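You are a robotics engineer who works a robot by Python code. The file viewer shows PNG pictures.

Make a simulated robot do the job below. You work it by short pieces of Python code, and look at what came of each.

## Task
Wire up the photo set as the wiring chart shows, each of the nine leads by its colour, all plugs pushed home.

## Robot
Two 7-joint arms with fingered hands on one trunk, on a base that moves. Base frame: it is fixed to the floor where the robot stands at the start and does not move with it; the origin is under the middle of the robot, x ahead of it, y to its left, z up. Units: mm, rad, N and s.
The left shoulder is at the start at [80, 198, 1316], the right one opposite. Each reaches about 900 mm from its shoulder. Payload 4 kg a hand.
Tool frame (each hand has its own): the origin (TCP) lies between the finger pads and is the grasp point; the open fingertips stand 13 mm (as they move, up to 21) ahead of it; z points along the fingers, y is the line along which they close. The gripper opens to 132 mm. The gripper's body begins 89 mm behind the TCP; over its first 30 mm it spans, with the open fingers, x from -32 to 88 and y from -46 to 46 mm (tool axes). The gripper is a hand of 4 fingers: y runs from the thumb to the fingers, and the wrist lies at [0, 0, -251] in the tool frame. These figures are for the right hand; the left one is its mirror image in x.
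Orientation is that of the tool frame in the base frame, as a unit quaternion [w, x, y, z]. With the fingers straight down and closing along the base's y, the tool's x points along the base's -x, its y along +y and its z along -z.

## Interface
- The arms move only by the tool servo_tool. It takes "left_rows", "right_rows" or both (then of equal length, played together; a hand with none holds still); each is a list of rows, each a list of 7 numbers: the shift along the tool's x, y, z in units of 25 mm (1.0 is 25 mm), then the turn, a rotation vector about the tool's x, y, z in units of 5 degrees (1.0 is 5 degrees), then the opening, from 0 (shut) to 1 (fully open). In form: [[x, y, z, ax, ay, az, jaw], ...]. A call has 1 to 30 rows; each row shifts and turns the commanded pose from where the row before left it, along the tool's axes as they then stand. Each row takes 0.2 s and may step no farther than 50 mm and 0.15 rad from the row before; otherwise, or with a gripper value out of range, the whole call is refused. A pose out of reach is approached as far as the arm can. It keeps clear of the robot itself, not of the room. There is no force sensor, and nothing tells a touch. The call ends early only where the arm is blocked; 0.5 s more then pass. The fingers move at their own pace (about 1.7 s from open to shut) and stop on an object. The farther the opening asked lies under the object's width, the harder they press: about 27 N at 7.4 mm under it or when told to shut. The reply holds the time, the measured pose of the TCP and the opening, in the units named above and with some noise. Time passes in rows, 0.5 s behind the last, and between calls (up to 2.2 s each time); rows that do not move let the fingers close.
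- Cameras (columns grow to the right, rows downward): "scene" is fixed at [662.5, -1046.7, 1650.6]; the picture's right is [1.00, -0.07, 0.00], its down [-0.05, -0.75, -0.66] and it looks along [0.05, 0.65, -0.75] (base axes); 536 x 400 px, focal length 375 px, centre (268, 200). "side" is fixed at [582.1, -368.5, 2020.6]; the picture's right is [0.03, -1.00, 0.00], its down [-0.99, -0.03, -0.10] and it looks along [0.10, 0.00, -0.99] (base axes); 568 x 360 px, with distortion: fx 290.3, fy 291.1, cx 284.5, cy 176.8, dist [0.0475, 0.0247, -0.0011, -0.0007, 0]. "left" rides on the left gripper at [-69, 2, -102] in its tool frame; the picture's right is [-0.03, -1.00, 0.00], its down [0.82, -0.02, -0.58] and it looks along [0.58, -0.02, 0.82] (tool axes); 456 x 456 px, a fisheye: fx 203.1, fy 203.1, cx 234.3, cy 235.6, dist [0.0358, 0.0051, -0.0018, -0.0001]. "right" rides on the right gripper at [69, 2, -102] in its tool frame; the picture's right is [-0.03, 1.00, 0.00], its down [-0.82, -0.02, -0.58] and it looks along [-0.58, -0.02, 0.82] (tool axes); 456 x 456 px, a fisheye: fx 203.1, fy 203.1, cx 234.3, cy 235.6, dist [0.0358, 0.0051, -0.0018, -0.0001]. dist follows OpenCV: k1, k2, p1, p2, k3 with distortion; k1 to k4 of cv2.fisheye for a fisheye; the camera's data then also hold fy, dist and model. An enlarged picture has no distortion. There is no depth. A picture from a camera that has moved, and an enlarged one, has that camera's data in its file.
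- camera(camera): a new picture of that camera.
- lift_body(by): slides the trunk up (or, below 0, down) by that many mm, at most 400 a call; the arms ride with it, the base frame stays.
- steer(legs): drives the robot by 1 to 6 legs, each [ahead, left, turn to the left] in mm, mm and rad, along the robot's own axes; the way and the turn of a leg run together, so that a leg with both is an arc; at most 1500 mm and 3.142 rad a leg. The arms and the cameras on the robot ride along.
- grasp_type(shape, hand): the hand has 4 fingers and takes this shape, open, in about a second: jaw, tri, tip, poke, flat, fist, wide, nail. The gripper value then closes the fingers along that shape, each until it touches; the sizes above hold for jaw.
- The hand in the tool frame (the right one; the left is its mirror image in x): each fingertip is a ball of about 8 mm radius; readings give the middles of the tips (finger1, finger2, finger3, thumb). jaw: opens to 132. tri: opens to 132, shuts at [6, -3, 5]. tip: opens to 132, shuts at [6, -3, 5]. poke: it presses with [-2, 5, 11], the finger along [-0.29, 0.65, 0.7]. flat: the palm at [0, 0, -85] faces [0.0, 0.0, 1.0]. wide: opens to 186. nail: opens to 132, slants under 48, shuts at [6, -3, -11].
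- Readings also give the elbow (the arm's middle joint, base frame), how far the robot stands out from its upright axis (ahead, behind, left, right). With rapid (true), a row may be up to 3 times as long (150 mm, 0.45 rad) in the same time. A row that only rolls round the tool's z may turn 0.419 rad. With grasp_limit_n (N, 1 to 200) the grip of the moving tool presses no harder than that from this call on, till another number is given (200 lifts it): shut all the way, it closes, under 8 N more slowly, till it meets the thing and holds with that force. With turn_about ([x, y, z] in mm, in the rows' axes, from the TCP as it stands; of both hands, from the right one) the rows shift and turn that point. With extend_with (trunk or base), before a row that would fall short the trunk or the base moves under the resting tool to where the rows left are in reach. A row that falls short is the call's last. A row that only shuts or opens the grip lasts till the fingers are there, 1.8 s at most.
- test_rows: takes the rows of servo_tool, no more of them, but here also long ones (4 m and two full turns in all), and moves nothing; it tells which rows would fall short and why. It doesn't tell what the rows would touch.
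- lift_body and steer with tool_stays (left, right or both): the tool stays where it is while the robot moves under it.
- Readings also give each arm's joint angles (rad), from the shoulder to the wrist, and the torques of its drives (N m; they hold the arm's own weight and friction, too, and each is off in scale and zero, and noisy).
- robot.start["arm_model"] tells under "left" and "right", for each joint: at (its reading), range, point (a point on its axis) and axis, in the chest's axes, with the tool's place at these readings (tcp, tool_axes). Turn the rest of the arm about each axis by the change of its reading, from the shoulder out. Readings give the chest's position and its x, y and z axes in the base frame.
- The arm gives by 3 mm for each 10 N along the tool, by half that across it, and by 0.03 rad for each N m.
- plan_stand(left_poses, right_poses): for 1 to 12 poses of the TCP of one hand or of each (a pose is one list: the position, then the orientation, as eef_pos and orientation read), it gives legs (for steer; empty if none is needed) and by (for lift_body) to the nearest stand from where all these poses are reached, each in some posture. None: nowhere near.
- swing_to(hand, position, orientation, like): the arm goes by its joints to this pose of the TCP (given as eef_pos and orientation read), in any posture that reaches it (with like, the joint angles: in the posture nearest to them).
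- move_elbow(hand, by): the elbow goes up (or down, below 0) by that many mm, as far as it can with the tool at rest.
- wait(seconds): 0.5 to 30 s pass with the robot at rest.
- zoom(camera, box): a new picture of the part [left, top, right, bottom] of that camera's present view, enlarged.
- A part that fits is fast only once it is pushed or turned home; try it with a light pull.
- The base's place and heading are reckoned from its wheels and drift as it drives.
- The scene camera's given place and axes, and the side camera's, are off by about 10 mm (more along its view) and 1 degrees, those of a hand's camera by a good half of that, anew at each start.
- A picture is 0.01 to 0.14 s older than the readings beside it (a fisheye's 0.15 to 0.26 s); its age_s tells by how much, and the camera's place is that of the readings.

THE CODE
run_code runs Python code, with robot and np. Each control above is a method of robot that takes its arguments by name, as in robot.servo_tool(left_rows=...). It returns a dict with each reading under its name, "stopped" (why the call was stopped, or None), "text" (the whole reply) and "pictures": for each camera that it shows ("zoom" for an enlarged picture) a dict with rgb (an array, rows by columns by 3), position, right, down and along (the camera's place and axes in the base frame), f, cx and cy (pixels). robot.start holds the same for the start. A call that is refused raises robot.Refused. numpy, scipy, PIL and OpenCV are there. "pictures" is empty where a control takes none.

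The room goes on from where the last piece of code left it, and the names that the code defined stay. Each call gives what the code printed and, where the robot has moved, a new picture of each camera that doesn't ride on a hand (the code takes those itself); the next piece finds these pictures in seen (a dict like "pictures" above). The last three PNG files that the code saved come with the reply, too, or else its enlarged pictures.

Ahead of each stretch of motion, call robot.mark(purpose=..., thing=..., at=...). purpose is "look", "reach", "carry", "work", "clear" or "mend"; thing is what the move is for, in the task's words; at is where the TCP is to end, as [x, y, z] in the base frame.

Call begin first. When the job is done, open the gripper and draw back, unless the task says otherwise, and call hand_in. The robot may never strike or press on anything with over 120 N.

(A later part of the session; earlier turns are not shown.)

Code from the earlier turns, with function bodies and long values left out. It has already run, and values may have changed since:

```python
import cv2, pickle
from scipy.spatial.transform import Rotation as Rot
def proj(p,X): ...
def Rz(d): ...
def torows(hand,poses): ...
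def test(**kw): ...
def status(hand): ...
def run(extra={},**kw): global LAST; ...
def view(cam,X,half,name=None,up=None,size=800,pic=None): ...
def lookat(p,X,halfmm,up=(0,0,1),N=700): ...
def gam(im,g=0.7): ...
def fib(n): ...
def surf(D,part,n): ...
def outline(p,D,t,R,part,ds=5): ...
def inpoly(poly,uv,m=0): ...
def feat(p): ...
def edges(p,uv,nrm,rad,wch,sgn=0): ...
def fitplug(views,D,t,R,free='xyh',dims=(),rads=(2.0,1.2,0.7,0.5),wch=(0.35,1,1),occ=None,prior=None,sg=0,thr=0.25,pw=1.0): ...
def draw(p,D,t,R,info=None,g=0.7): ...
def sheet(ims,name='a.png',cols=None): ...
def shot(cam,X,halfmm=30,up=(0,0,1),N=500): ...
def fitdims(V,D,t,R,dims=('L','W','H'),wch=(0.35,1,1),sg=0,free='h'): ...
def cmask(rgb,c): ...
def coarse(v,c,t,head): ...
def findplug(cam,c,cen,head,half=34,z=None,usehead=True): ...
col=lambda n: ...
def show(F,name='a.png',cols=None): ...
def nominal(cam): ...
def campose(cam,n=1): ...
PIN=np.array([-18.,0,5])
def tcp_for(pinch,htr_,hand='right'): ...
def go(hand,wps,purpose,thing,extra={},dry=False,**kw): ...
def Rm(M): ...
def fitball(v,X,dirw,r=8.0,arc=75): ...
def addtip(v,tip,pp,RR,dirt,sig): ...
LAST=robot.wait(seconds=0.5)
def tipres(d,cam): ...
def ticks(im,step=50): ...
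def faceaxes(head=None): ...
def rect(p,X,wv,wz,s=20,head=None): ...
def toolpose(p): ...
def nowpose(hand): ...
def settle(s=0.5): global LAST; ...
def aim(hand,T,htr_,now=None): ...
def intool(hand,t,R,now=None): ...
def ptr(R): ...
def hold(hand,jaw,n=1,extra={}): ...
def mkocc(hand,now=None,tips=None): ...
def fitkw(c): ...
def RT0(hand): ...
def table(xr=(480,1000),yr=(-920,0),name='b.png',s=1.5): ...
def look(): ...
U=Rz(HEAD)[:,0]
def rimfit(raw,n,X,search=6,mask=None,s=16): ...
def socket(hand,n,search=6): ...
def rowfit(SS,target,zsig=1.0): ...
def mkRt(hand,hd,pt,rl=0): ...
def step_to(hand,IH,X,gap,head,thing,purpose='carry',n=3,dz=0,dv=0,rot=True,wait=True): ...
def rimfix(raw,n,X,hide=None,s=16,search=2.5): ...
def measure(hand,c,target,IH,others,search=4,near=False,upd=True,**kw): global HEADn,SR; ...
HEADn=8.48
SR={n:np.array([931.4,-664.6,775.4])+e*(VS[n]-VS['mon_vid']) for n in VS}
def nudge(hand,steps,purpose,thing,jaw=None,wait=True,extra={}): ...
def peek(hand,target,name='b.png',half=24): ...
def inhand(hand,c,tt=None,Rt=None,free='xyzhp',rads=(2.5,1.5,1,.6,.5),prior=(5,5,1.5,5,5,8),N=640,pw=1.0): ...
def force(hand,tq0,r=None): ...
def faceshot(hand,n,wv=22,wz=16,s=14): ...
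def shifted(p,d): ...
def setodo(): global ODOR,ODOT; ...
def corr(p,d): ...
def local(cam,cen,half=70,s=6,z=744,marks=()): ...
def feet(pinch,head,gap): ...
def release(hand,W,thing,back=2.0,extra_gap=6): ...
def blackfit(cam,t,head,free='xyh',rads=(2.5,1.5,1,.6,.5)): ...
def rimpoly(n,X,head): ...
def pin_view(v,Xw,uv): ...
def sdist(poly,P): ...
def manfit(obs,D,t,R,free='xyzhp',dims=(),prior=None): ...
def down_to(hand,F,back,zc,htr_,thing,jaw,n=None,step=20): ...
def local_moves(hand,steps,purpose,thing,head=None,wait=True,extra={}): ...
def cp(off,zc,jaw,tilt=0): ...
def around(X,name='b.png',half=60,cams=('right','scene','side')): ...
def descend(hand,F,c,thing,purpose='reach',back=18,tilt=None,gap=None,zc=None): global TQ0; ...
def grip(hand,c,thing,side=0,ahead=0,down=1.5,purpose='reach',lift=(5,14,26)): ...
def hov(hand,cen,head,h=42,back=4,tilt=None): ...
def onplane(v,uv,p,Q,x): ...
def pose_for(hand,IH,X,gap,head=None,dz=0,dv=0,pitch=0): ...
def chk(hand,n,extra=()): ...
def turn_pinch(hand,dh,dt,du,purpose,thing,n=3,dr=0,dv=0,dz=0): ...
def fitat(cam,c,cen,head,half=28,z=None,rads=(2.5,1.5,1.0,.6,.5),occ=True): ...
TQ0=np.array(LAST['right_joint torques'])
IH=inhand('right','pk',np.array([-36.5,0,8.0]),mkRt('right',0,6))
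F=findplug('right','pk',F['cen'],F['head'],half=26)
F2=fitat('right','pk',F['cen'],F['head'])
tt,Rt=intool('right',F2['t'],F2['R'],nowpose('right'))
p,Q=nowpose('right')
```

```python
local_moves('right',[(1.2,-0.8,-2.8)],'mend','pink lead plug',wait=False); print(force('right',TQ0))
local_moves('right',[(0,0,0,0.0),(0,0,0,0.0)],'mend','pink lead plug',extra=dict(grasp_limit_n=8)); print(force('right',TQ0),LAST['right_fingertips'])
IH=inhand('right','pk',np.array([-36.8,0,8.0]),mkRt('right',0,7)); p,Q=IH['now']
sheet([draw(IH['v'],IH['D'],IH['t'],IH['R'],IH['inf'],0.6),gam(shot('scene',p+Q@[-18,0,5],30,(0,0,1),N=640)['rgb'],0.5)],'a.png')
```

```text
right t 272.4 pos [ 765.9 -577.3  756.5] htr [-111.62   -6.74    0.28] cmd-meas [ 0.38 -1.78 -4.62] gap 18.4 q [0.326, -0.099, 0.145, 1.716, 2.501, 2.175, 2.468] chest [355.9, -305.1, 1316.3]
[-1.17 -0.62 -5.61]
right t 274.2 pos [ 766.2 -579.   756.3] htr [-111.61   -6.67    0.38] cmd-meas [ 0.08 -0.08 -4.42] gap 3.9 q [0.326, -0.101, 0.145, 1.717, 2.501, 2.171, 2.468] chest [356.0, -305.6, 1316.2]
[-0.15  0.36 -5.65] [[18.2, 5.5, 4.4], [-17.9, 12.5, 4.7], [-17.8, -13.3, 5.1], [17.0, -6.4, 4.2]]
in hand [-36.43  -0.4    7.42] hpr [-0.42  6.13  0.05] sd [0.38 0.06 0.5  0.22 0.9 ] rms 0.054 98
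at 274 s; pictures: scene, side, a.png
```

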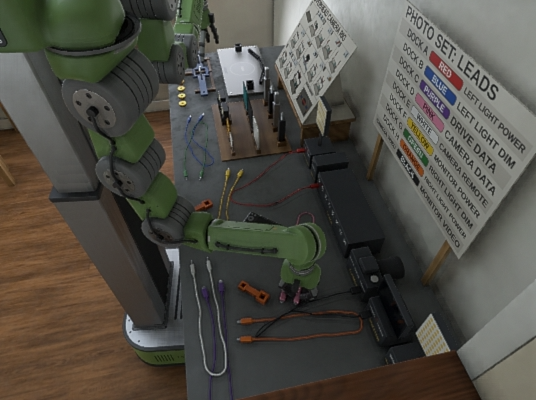

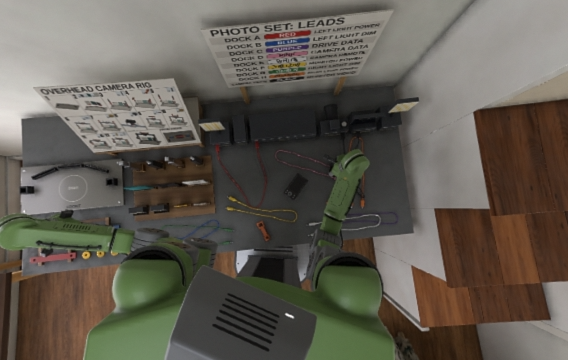

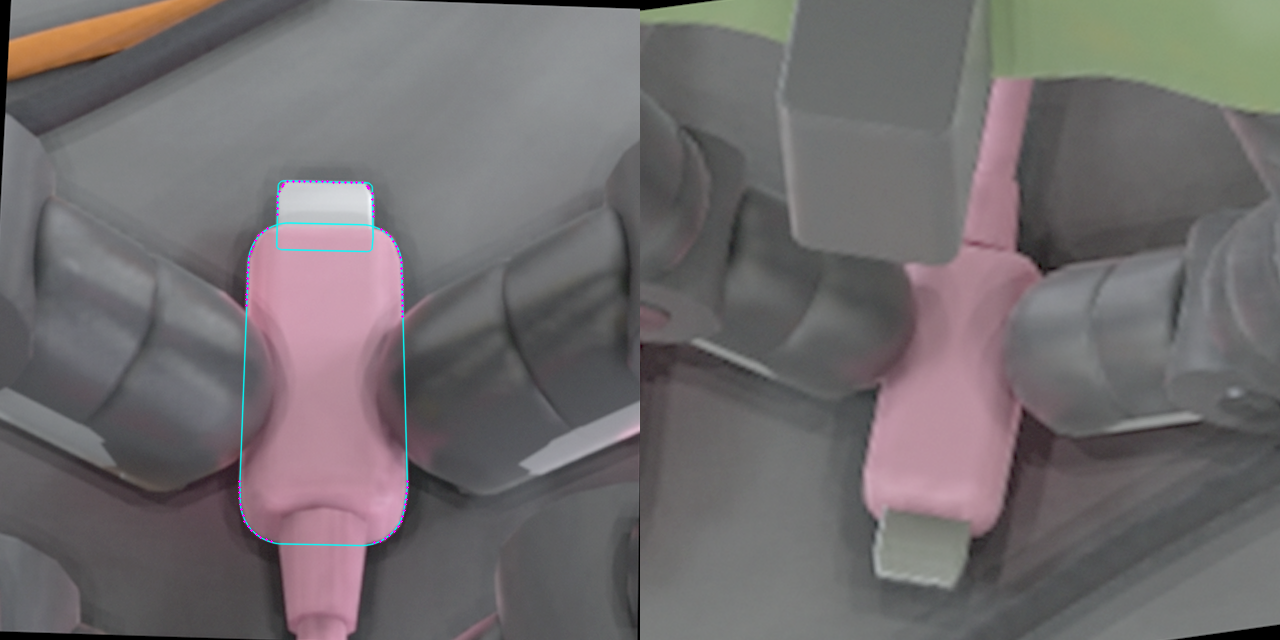

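```python
local_moves('right',[(0,0,5),(0,0,13),(0,0,22),(0,0,30)],'carry','pink lead plug'); print(LAST['right_fingertips'])
IH=inhand('right','pk',IH['tt'],IH['Rt']); p,Q=IH['now']
sheet([draw(IH['v'],IH['D'],IH['t'],IH['R'],IH['inf'],0.6),gam(shot('scene',p+Q@[-18,0,5],30,(0,0,1),N=640)['rgb'],0.5)],'a.png')
```

```text
right t 275.9 pos [ 766.6 -579.   784.9] htr [-111.63   -6.87    0.09] cmd-meas [-0.32 -0.08 -3.02] gap 3.9 q [0.332, -0.122, 0.206, 1.761, 2.412, 2.318, 2.381] chest [354.7, -305.9, 1317.9]
[[18.2, 5.5, 4.4], [-17.9, 12.5, 4.7], [-17.8, -13.3, 5.1], [17.0, -6.4, 4.2]]
in hand [-36.5   -0.35   7.53] hpr [-0.26  6.69  0.03] sd [0.37 0.06 0.49 0.21 0.89] rms 0.051 100
at 276 s; pictures: scene, side, a.png
```

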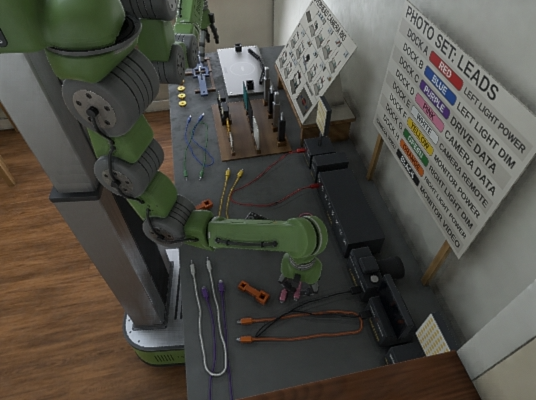

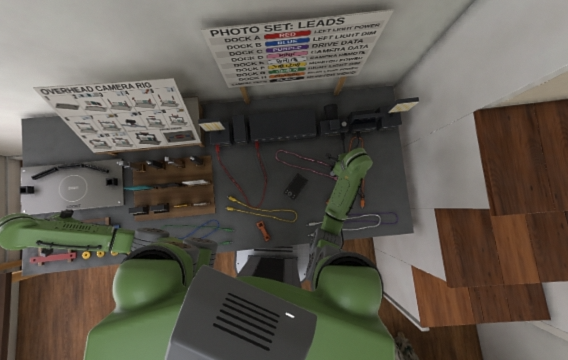

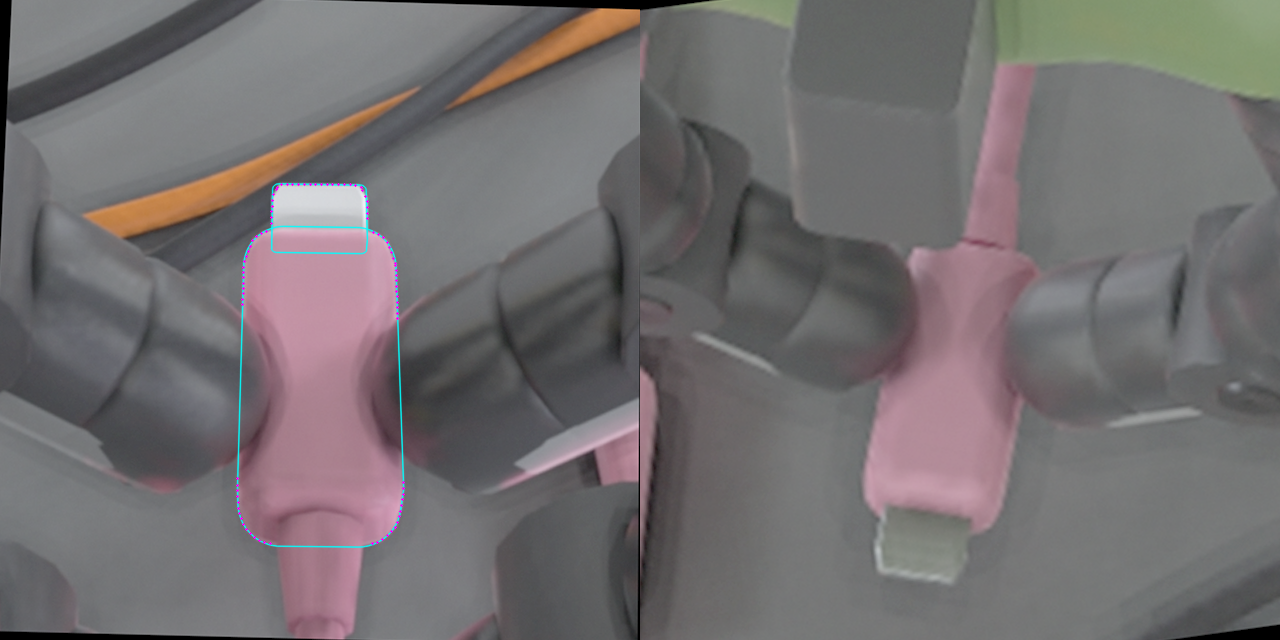

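```python
T2,A2=pose_for('right',IH,SR['cam_data'],15); print(T2,A2)
go('right',[(np.array([790,-565,800.]),(-65,-6.8,0),0),(np.array([835,-568,794.]),(-5,-6.8,0),0),(T2,A2,0)],'carry','pink lead plug to camera data',step=30,astep=7.5); settle()
IH=measure('right','pk','cam_data',IH,['cam_rem','H','G','F','E','mon_pow','r_dim'],rads=(2,1.2,.7,.5,.4))
table(xr=(560,990),yr=(-820,-160),s=2)
```

```text
[ 859.94 -570.54  787.79] [ 8.74 -6.69  0.  ]
right t 280.0 pos [ 856.  -569.2  791.1] htr [ 8.72 -6.69 -0.3 ] cmd-meas [ 3.94 -1.34 -3.31] gap 3.9 q [0.147, 0.157, 0.396, 1.182, 2.238, 2.334, 0.412] chest [357.5, -305.7, 1316.6]
in hand [-36.7   -0.47   6.8 ] hpr [-0.69 10.73  0.1 ] sd [0.38 0.06 0.63 0.23 1.26] rms 0.077 92
[('cam_data', 0.95, [10.77, 5.12]), ('G', 0.76, [6.02, 5.96]), ('F', 0.81, [8.03, 7.97]), ('E', 0.94, [6.23, 5.97]), ('mon_pow', 0.98, [8.0, 7.94]), ('r_dim', 0.86, [6.24, 5.95])]
row [ 915.83 -560.62  774.99] head 8.49 roll -0.04 sd [0.13 0.05 0.14 0.05 0.05] res [0.1, 0.1, 0.3, 0.2, 0.1, 0.4]
socket-tip (u,v,z) [17.36 -0.97 -4.6 ] plug hpr [-0.4   3.98 -0.49] hand [ 8.67 -6.76 -0.51]
at 280 s; pictures: scene, side, a.png, b.png
```

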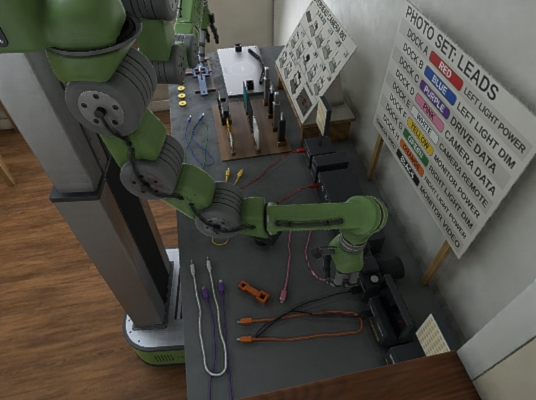

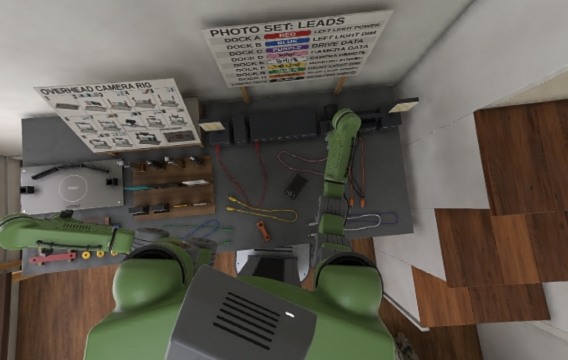

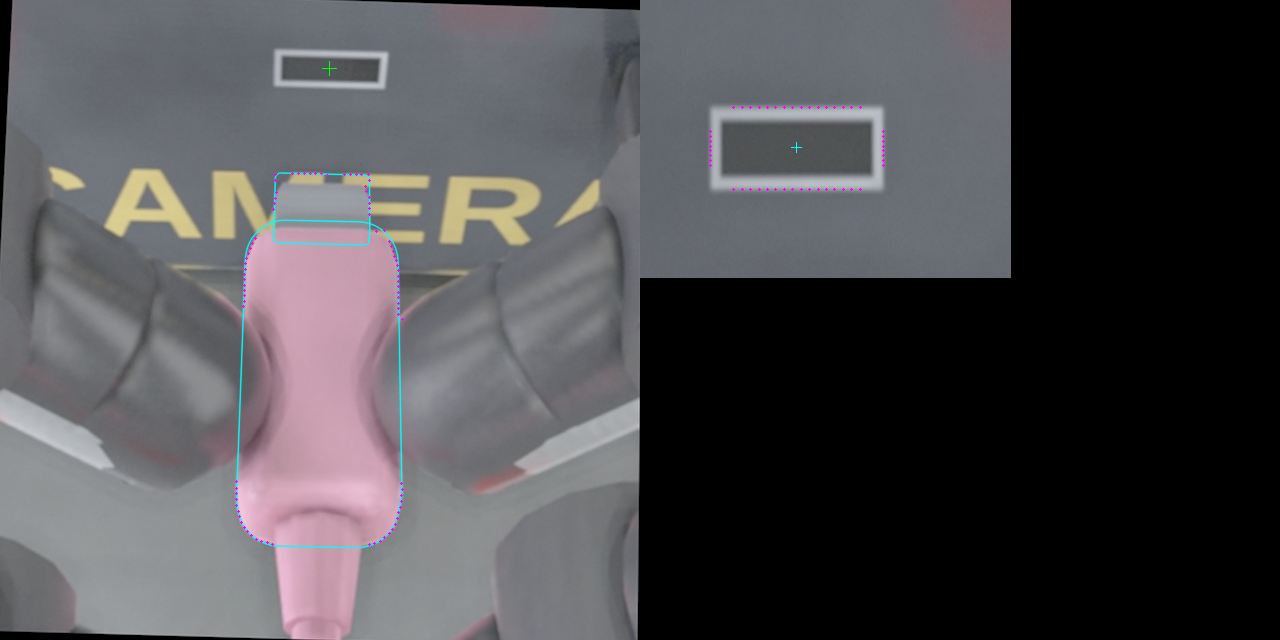

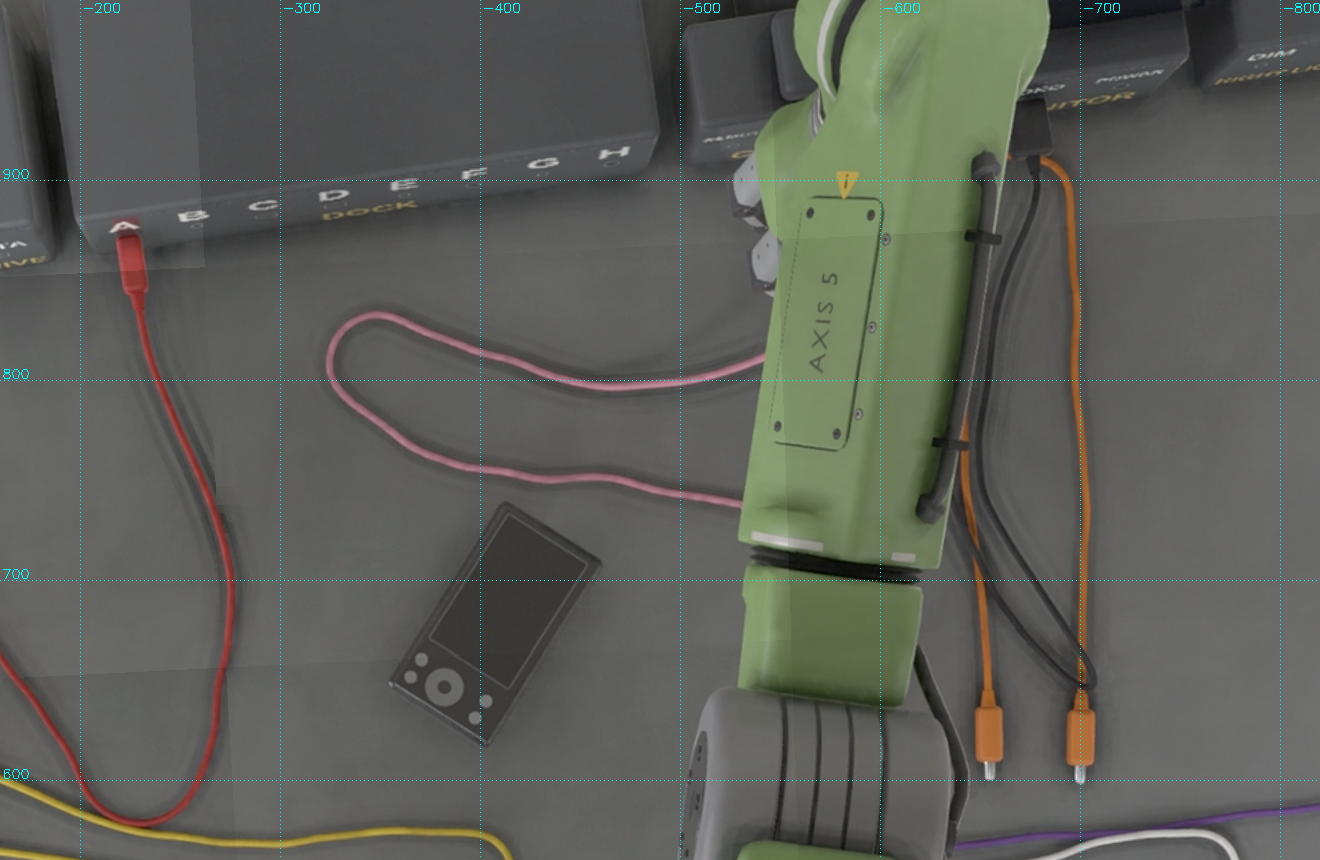

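```python
IH=inhand('right','pk',np.array([-36.5,-0.35,7.53]),mkRt('right',-0.3,6.7),rads=(.7,.5,.4),prior=(5,5,1,5,5,4),pw=0.01)
im0=draw(IH['v'],IH['D'],IH['t'],IH['R'],IH['inf'],0.5)
step_to('right',IH,SR['cam_data'],4,HEADn,'pink lead plug to camera data')
IH=measure('right','pk','cam_data',IH,['cam_rem','H','G','F','E','mon_pow','r_dim'],near=True,rads=(.7,.5,.4),prior=(5,5,1,5,5,4))
sheet([im0],'b.png')
```

```text
in hand [-36.48  -0.49   7.6 ] hpr [-0.8   6.54  0.06] sd [0.47 0.08 0.48 0.27 1.92] rms 0.035 98
moved by [13.68  0.59 -3.55] to htr [ 9.35 -6.47  0.54]
in hand [-36.53  -0.44   7.53] hpr [-0.73  7.06  0.05] sd [0.35 0.06 0.47 0.21 0.88] rms 0.048 99
[('cam_data', 1, [10.88, 5.11]), ('G', 0.96, [6.12, 6.05]), ('E', 0.92, [6.4, 6.09]), ('mon_pow', 0.97, [8.11, 8.05]), ('r_dim', 0.79, [6.24, 5.89])]
row [ 914.89 -560.41  774.89] head 8.57 roll 0.09 sd [0.13 0.05 0.15 0.06 0.06] res [0.1, 0.3, 0.3, 0.1, 0.3]
socket-tip (u,v,z) [ 3.95  0.54 -0.29] plug hpr [-0.04  0.83  0.39] hand [ 9.3  -6.22  0.42]
at 282 s; pictures: scene, side, a.png, b.png
```

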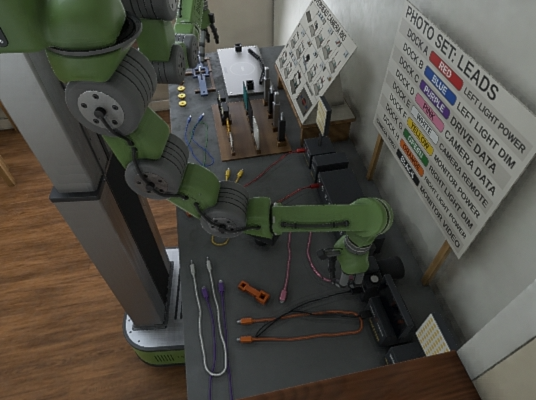

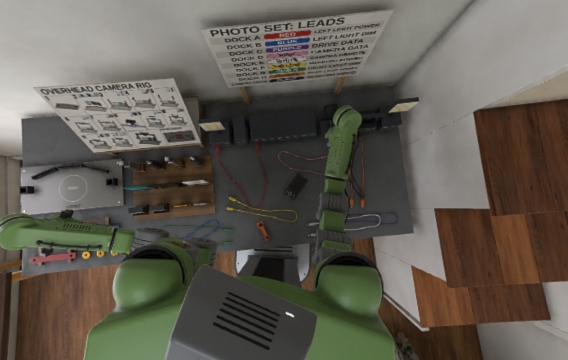

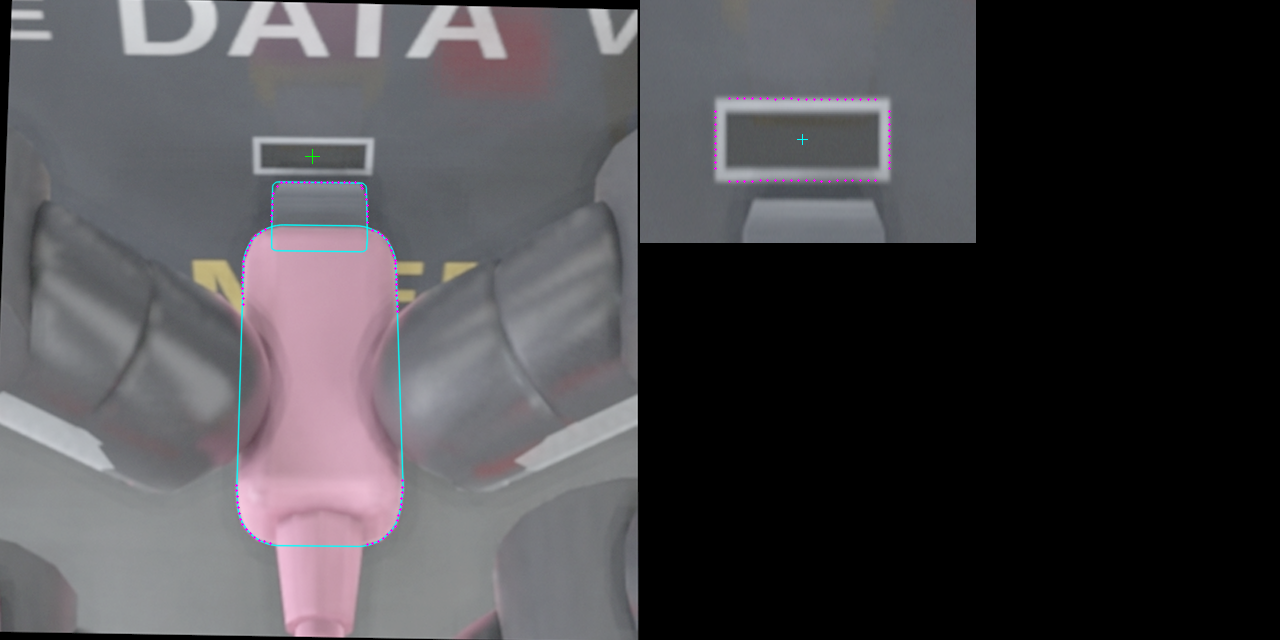

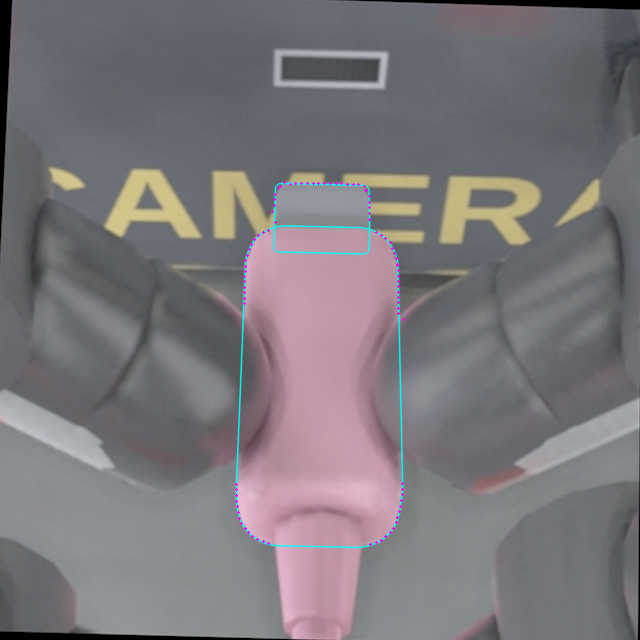

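```python
def chk2(hand,c,n,IH):
    f=force(hand,TQ0); print('force',f)
    I=inhand(hand,c,IH['tt'],IH['Rt'],rads=(2,1.2,.7,.5,.4),prior=(5,5,2,5,5,8),pw=0.01,N=560)
    print('socket-body',(SR[n]-I['t'])@Rz(HEADn),'plug hpr',ptr(I['R'])-[HEADn,0,0])
    sheet([draw(I['v'],I['D'],I['t'],I['R'],I['inf'],0.5),faceshot(hand,n)],'a.png'); I['f']=f; return I
TQ0=np.array(LAST['right_joint torques'])
nudge('right',[(2.2,0.55,-0.3),(4.4,0.55,-0.3),(6.5,0.55,-0.3)],'work','pink lead plug into camera data')
I2=chk2('right','pk','cam_data',IH)
```

```text
right t 283.3 pos [ 876.4 -566.9  785.5] htr [ 9.22 -6.3   0.39] cmd-meas [ 3.57 -1.54 -1.56] gap 3.9 q [0.145, 0.244, 0.337, 1.112, 2.302, 2.262, 0.459] chest [356.3, -306.1, 1316.9]
torq [-1.96, 15.07, 11.99, 5.38, 0.48, -0.24, -0.04] tips [[18.2, 5.5, 4.4], [-17.9, 12.5, 4.7], [-17.8, -13.3, 5.1], [17.0, -6.4, 4.2]]
force [ 6.76  0.34 -2.02]
in hand [-35.64  -0.84   5.68] hpr [-1.93 11.28  0.23] sd [0.4  0.08 0.51 0.27 2.24] rms 0.051 99
socket-body [4.17 0.66 0.16] plug hpr [-1.37  4.92  0.39]
at 283 s; pictures: scene, side, a.png
```

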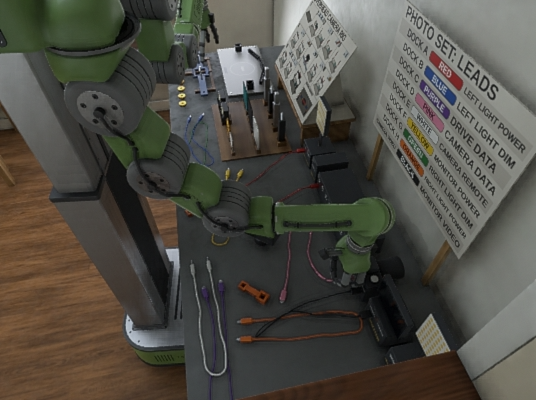

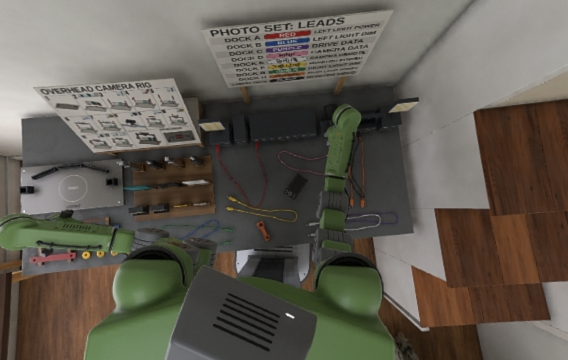

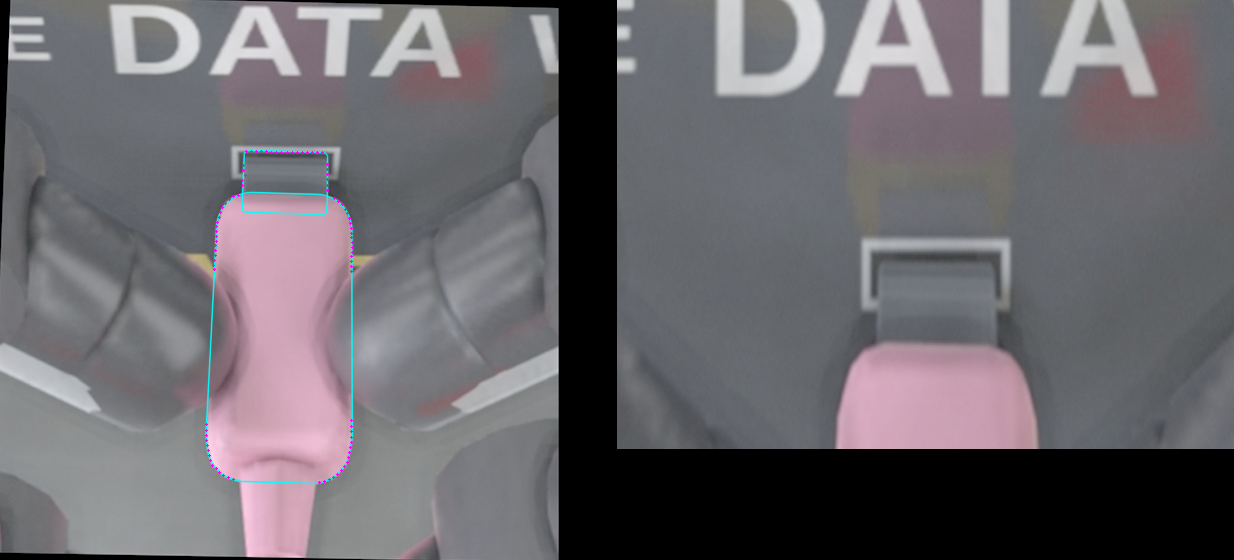

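```python
nudge('right',[(1.5,0,0.8),(3,0,1.0),(4.5,0,1.0)],'work','pink lead plug into camera data')
I2=chk2('right','pk','cam_data',I2)
```

```text
right t 284.6 pos [ 880.2 -566.6  787.2] htr [ 9.21 -6.31  0.28] cmd-meas [ 4.22 -1.17 -2.26] gap 3.9 q [0.143, 0.264, 0.332, 1.094, 2.304, 2.258, 0.463] chest [356.1, -306.0, 1316.9]
torq [-2.5, 17.09, 12.98, 5.9, 0.4, -0.41, -0.15] tips [[18.2, 5.5, 4.4], [-17.9, 12.5, 4.7], [-17.8, -13.3, 5.1], [17.0, -6.4, 4.2]]
force [ 8.52  0.05 -1.05]
in hand [-32.84  -0.42   6.97] hpr [-0.71 11.44 -0.04] sd [0.4  0.1  0.65 0.28 2.76] rms 0.043 72
socket-body [ 3.76  0.3  -0.94] plug hpr [-0.1   5.01  0.29]
at 285 s; pictures: scene, side, a.png
```

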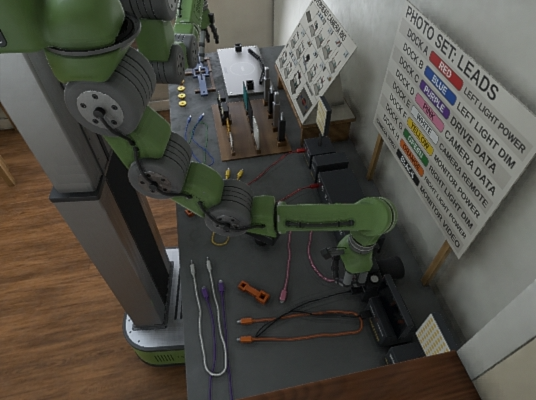

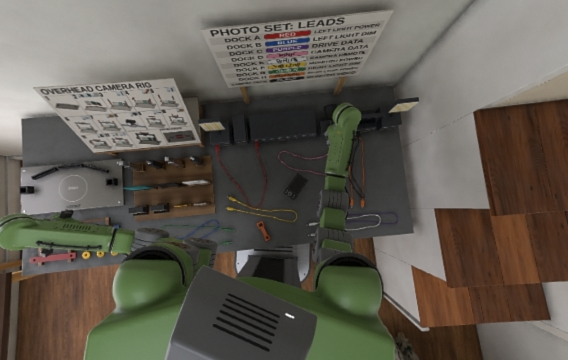

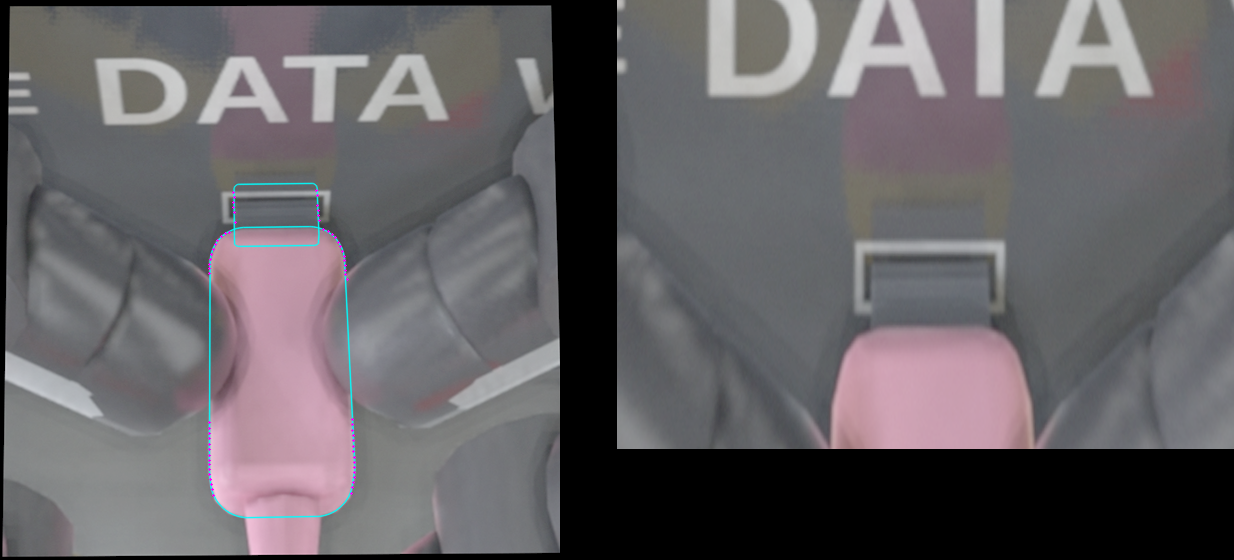

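```python
nudge('right',[(0,0,0),(0,0,0),(0,0,0)],'work','pink lead plug into camera data',extra=dict(grasp_limit_n=16))
I2=chk2('right','pk','cam_data',I2)
```

```text
right t 286.2 pos [ 881.  -567.8  787.3] htr [ 9.22 -6.41  0.4 ] cmd-meas [ 3.42  0.03 -2.36] gap 2.1 q [0.143, 0.265, 0.332, 1.094, 2.304, 2.258, 0.463] chest [356.3, -306.0, 1316.9]
torq [-1.27, 16.13, 12.24, 5.87, 0.39, -0.37, -0.09] tips [[18.2, 5.0, 4.6], [-18.9, 8.2, 4.0], [-17.4, -8.3, 4.2], [18.2, -4.4, 3.5]]
force [ 7.02 -0.36 -0.85]
in hand [-32.77  -0.28  10.26] hpr [-0.71 18.7   0.1 ] sd [0.23 0.61 1.51 1.6  3.93] rms 0.085 85
socket-body [3.61 0.32 1.76] plug hpr [-0.17 12.31  0.41]
at 286 s; pictures: scene, side, a.png
```

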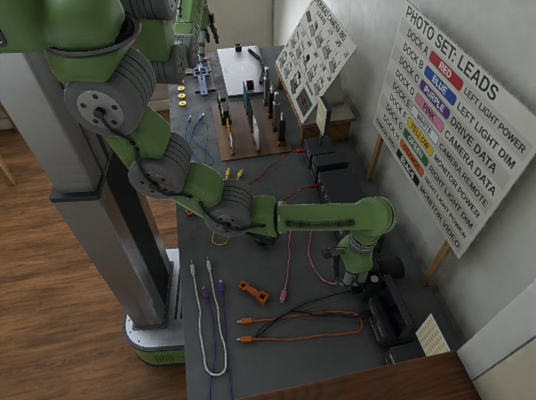

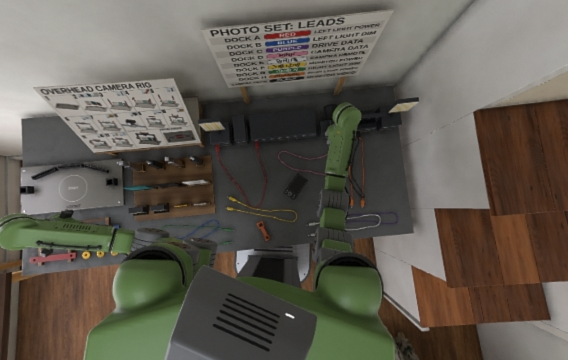

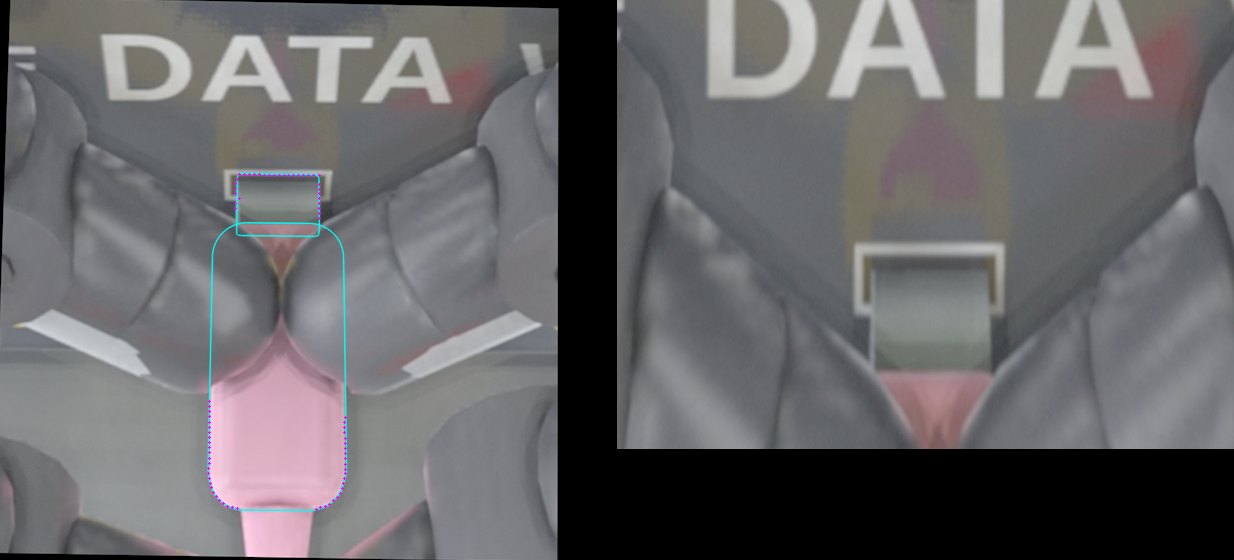

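```python
p,Q=nowpose('right'); best=[]
for pit in (20,28,35):
    tip=SR['cam_data']+Rz(HEADn)@[1,0,0]; R0=Rot.from_euler('ZY',[HEADn,-pit],degrees=True).as_matrix(); t0=tip-R0[:,0]*6.2
    tt,Rt=intool('right',t0,R0,(p,Q)); I=inhand('right','pk',tt,Rt,rads=(1.5,1,.7,.5),prior=(3,3,3,5,8,8),N=560); best.append(I); print(ptr(I['R']),(SR['cam_data']-I['t'])@Rz(HEADn))
sheet([draw(I['v'],I['D'],I['t'],I['R'],I['inf'],0.5) for I in best],'a.png')
around(SR['cam_data']+[-30,-4,-5],'b.png',45,cams=('right','scene'))
```

```text
in hand [-33.3   -0.3   11.06] hpr [-0.6  20.93 -0.29] sd [0.16 0.1  0.48 0.28 1.97] rms 0.057 84
[ 8.5  14.54  0.03] [3.18 0.33 2.61]
in hand [-33.27  -0.29  10.99] hpr [-0.65 21.47 -0.25] sd [0.16 0.09 0.48 0.26 2.05] rms 0.074 85
[ 8.44 15.08  0.06] [3.2  0.32 2.54]
in hand [-33.34  -0.32  11.11] hpr [-0.7  22.09 -0.22] sd [0.16 0.09 0.48 0.26 2.19] rms 0.097 86
[ 8.4  15.7   0.09] [3.14 0.35 2.67]
at 286 s; pictures: a.png, b.png
```

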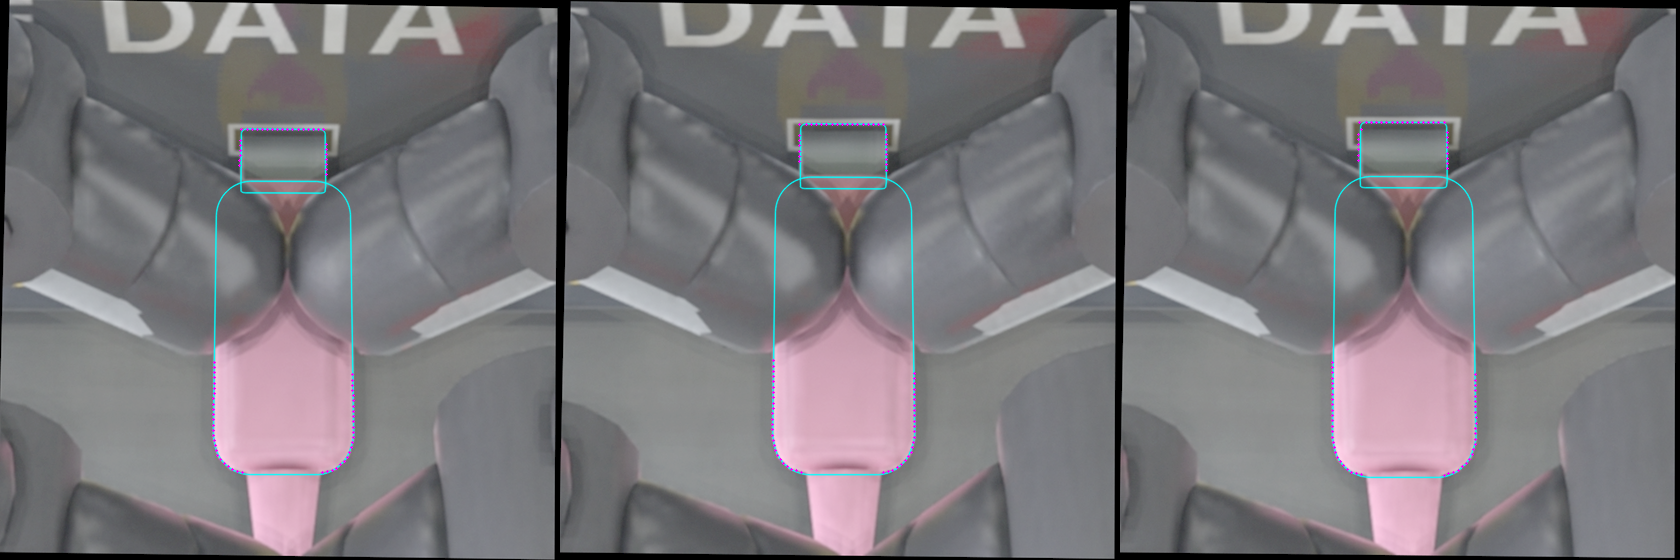

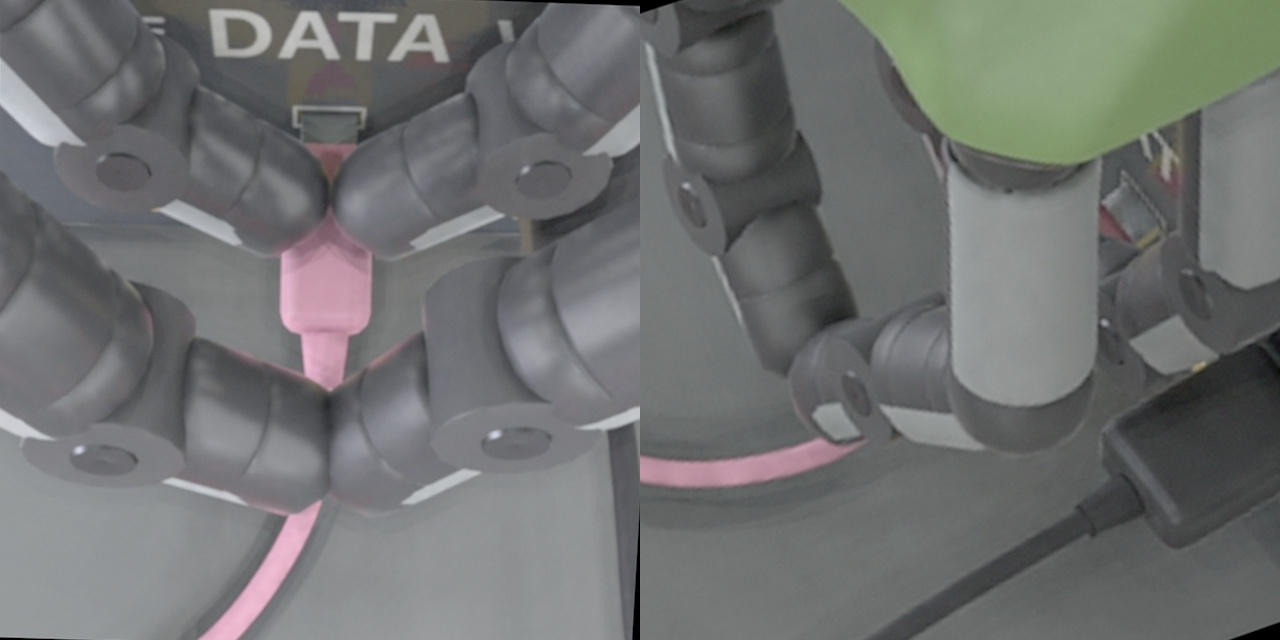

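```python
j=18/132
nudge('right',[(0,0,0.3,j),(-4,0,1,j),(-4,0,1,j)],'mend','pink lead plug')
around(SR['cam_data']+[-30,-4,-15],'a.png',45,cams=('right','scene'))
```

```text
right t 288.0 pos [ 879.1 -565.7  788.5] htr [ 9.21 -6.18  0.38] cmd-meas [ 1.36 -2.67 -2.56] gap 16.7 q [0.143, 0.25, 0.34, 1.11, 2.299, 2.265, 0.456] chest [357.4, -305.1, 1317.5]
torq [-0.56, 12.9, 10.17, 4.95, -0.18, 0.16, 0.01] tips [[18.4, 16.9, 4.8], [-17.6, 17.4, 5.2], [-17.9, -16.5, 4.9], [17.8, -15.9, 3.8]]
at 288 s; pictures: scene, side, a.png
```

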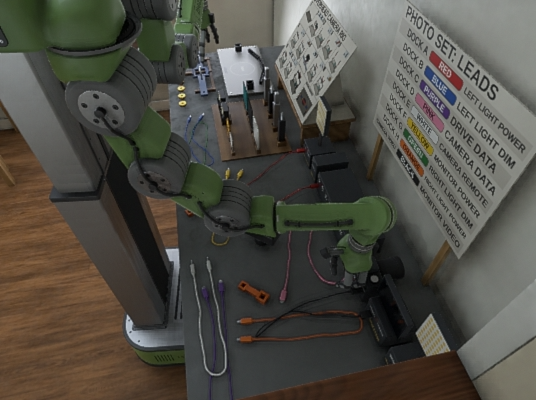

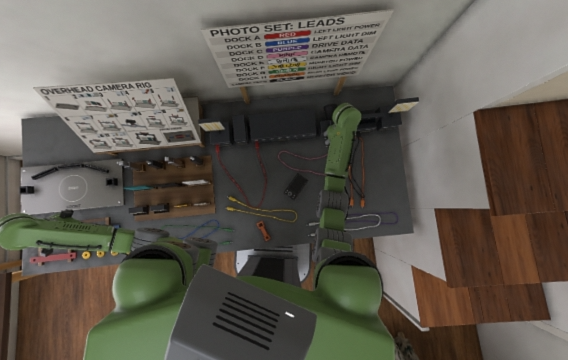

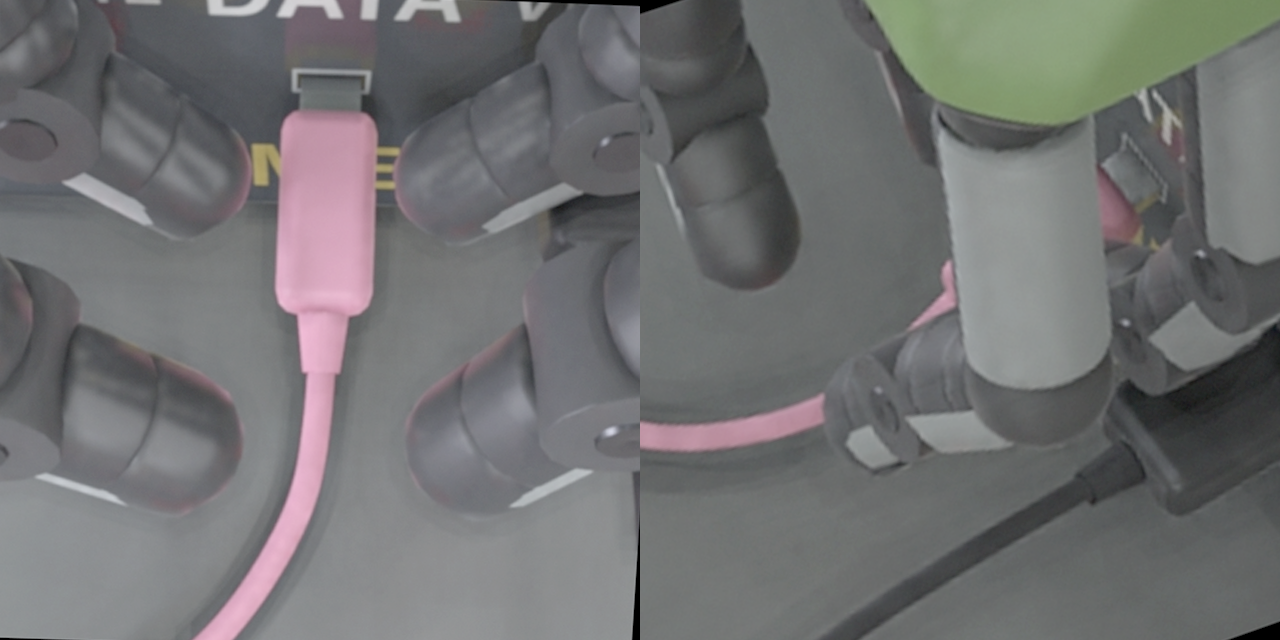

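```python
p,Q=nowpose('right')
tip=SR['cam_data']+Rz(HEADn)@[1,0,0]; R0=Rot.from_euler('ZY',[HEADn,-16],degrees=True).as_matrix(); t0=tip-R0[:,0]*6.2
tt,Rt=intool('right',t0,R0,(p,Q)); I=inhand('right','pk',tt,Rt,rads=(2,1.5,1,.7,.5),prior=(3,3,3,5,8,8),N=640,pw=0.01); print(ptr(I['R']),(SR['cam_data']-I['t'])@Rz(HEADn))
SS=[socket('right',n,4) for n in ['G','F','E','mon_pow','r_dim','H','cam_rem']]; SS=[s for s in SS if s['sc']>0.75]; print([s['n'] for s in SS]); SRn,hn=rowfit(SS,'cam_data'); print((SRn['cam_data']-I['t'])@Rz(HEADn))
sheet([draw(I['v'],I['D'],I['t'],I['R'],I['inf'],0.5),faceshot('right','cam_data')],'a.png')
print('pinch rel socket',(p+Q@PIN-SRn['cam_data'])@Rz(HEADn))
```

```text
in hand [-33.54  -0.73  10.31] hpr [-1.35 23.81  0.05] sd [0.13 0.07 0.78 0.24 3.65] rms 0.028 155
[ 7.84 17.76  0.21] [5.25 0.07 0.87]
['G', 'E', 'mon_pow', 'r_dim']
row [ 914.27 -560.74  775.02] head 8.5 roll 0.03 sd [0.17 0.5  0.18 0.1  0.11] res [0.1, 0.1, 0.1, 0.1]
[ 4.58 -0.16  1.  ]
pinch rel socket [-19.48   0.68   5.93]
at 288 s; pictures: a.png
```

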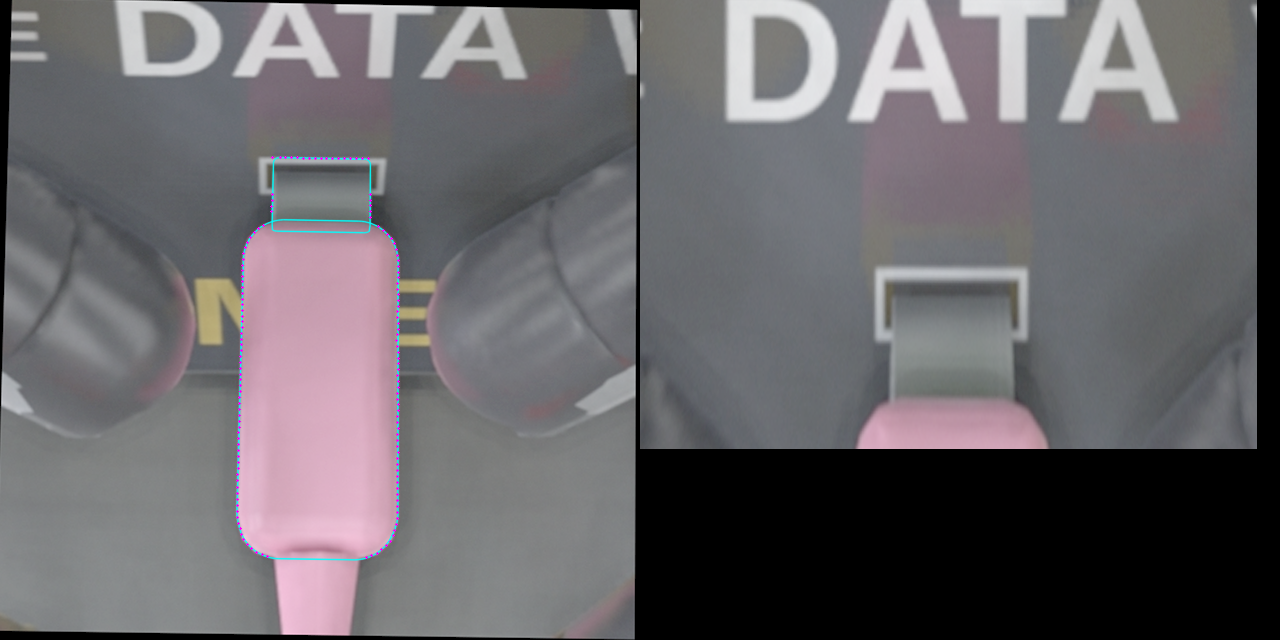

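```python
X0=SRn['cam_data']+Rz(HEADn)@[-38,0,-14]
s1=shot('right',X0,28,U,N=640); s2=shot('scene',X0,28,(0,0,1),N=640); s3=shot('side',X0,40,(1,0,0),N=400)
ims=[]
for s in (s1,s2):
    im=np.ascontiguousarray(gam(s['rgb'],0.5))
    for pit,colr in ((15,(0,255,0)),(21,(0,255,255)),(27,(255,255,0))):
        R0=Rot.from_euler('ZY',[7.9,-pit],degrees=True).as_matrix(); m=SRn['cam_data']+Rz(HEADn)@[0,0,0]
        for d in (5,33,43.5):
            u=proj(s,m-R0[:,0]*d)[0]; cv2.circle(im,(int(u[0]),int(u[1])),3,colr,-1)
    ims.append(ticks(im))
sheet(ims,'a.png')
```

```text
at 288 s; pictures: a.png
```

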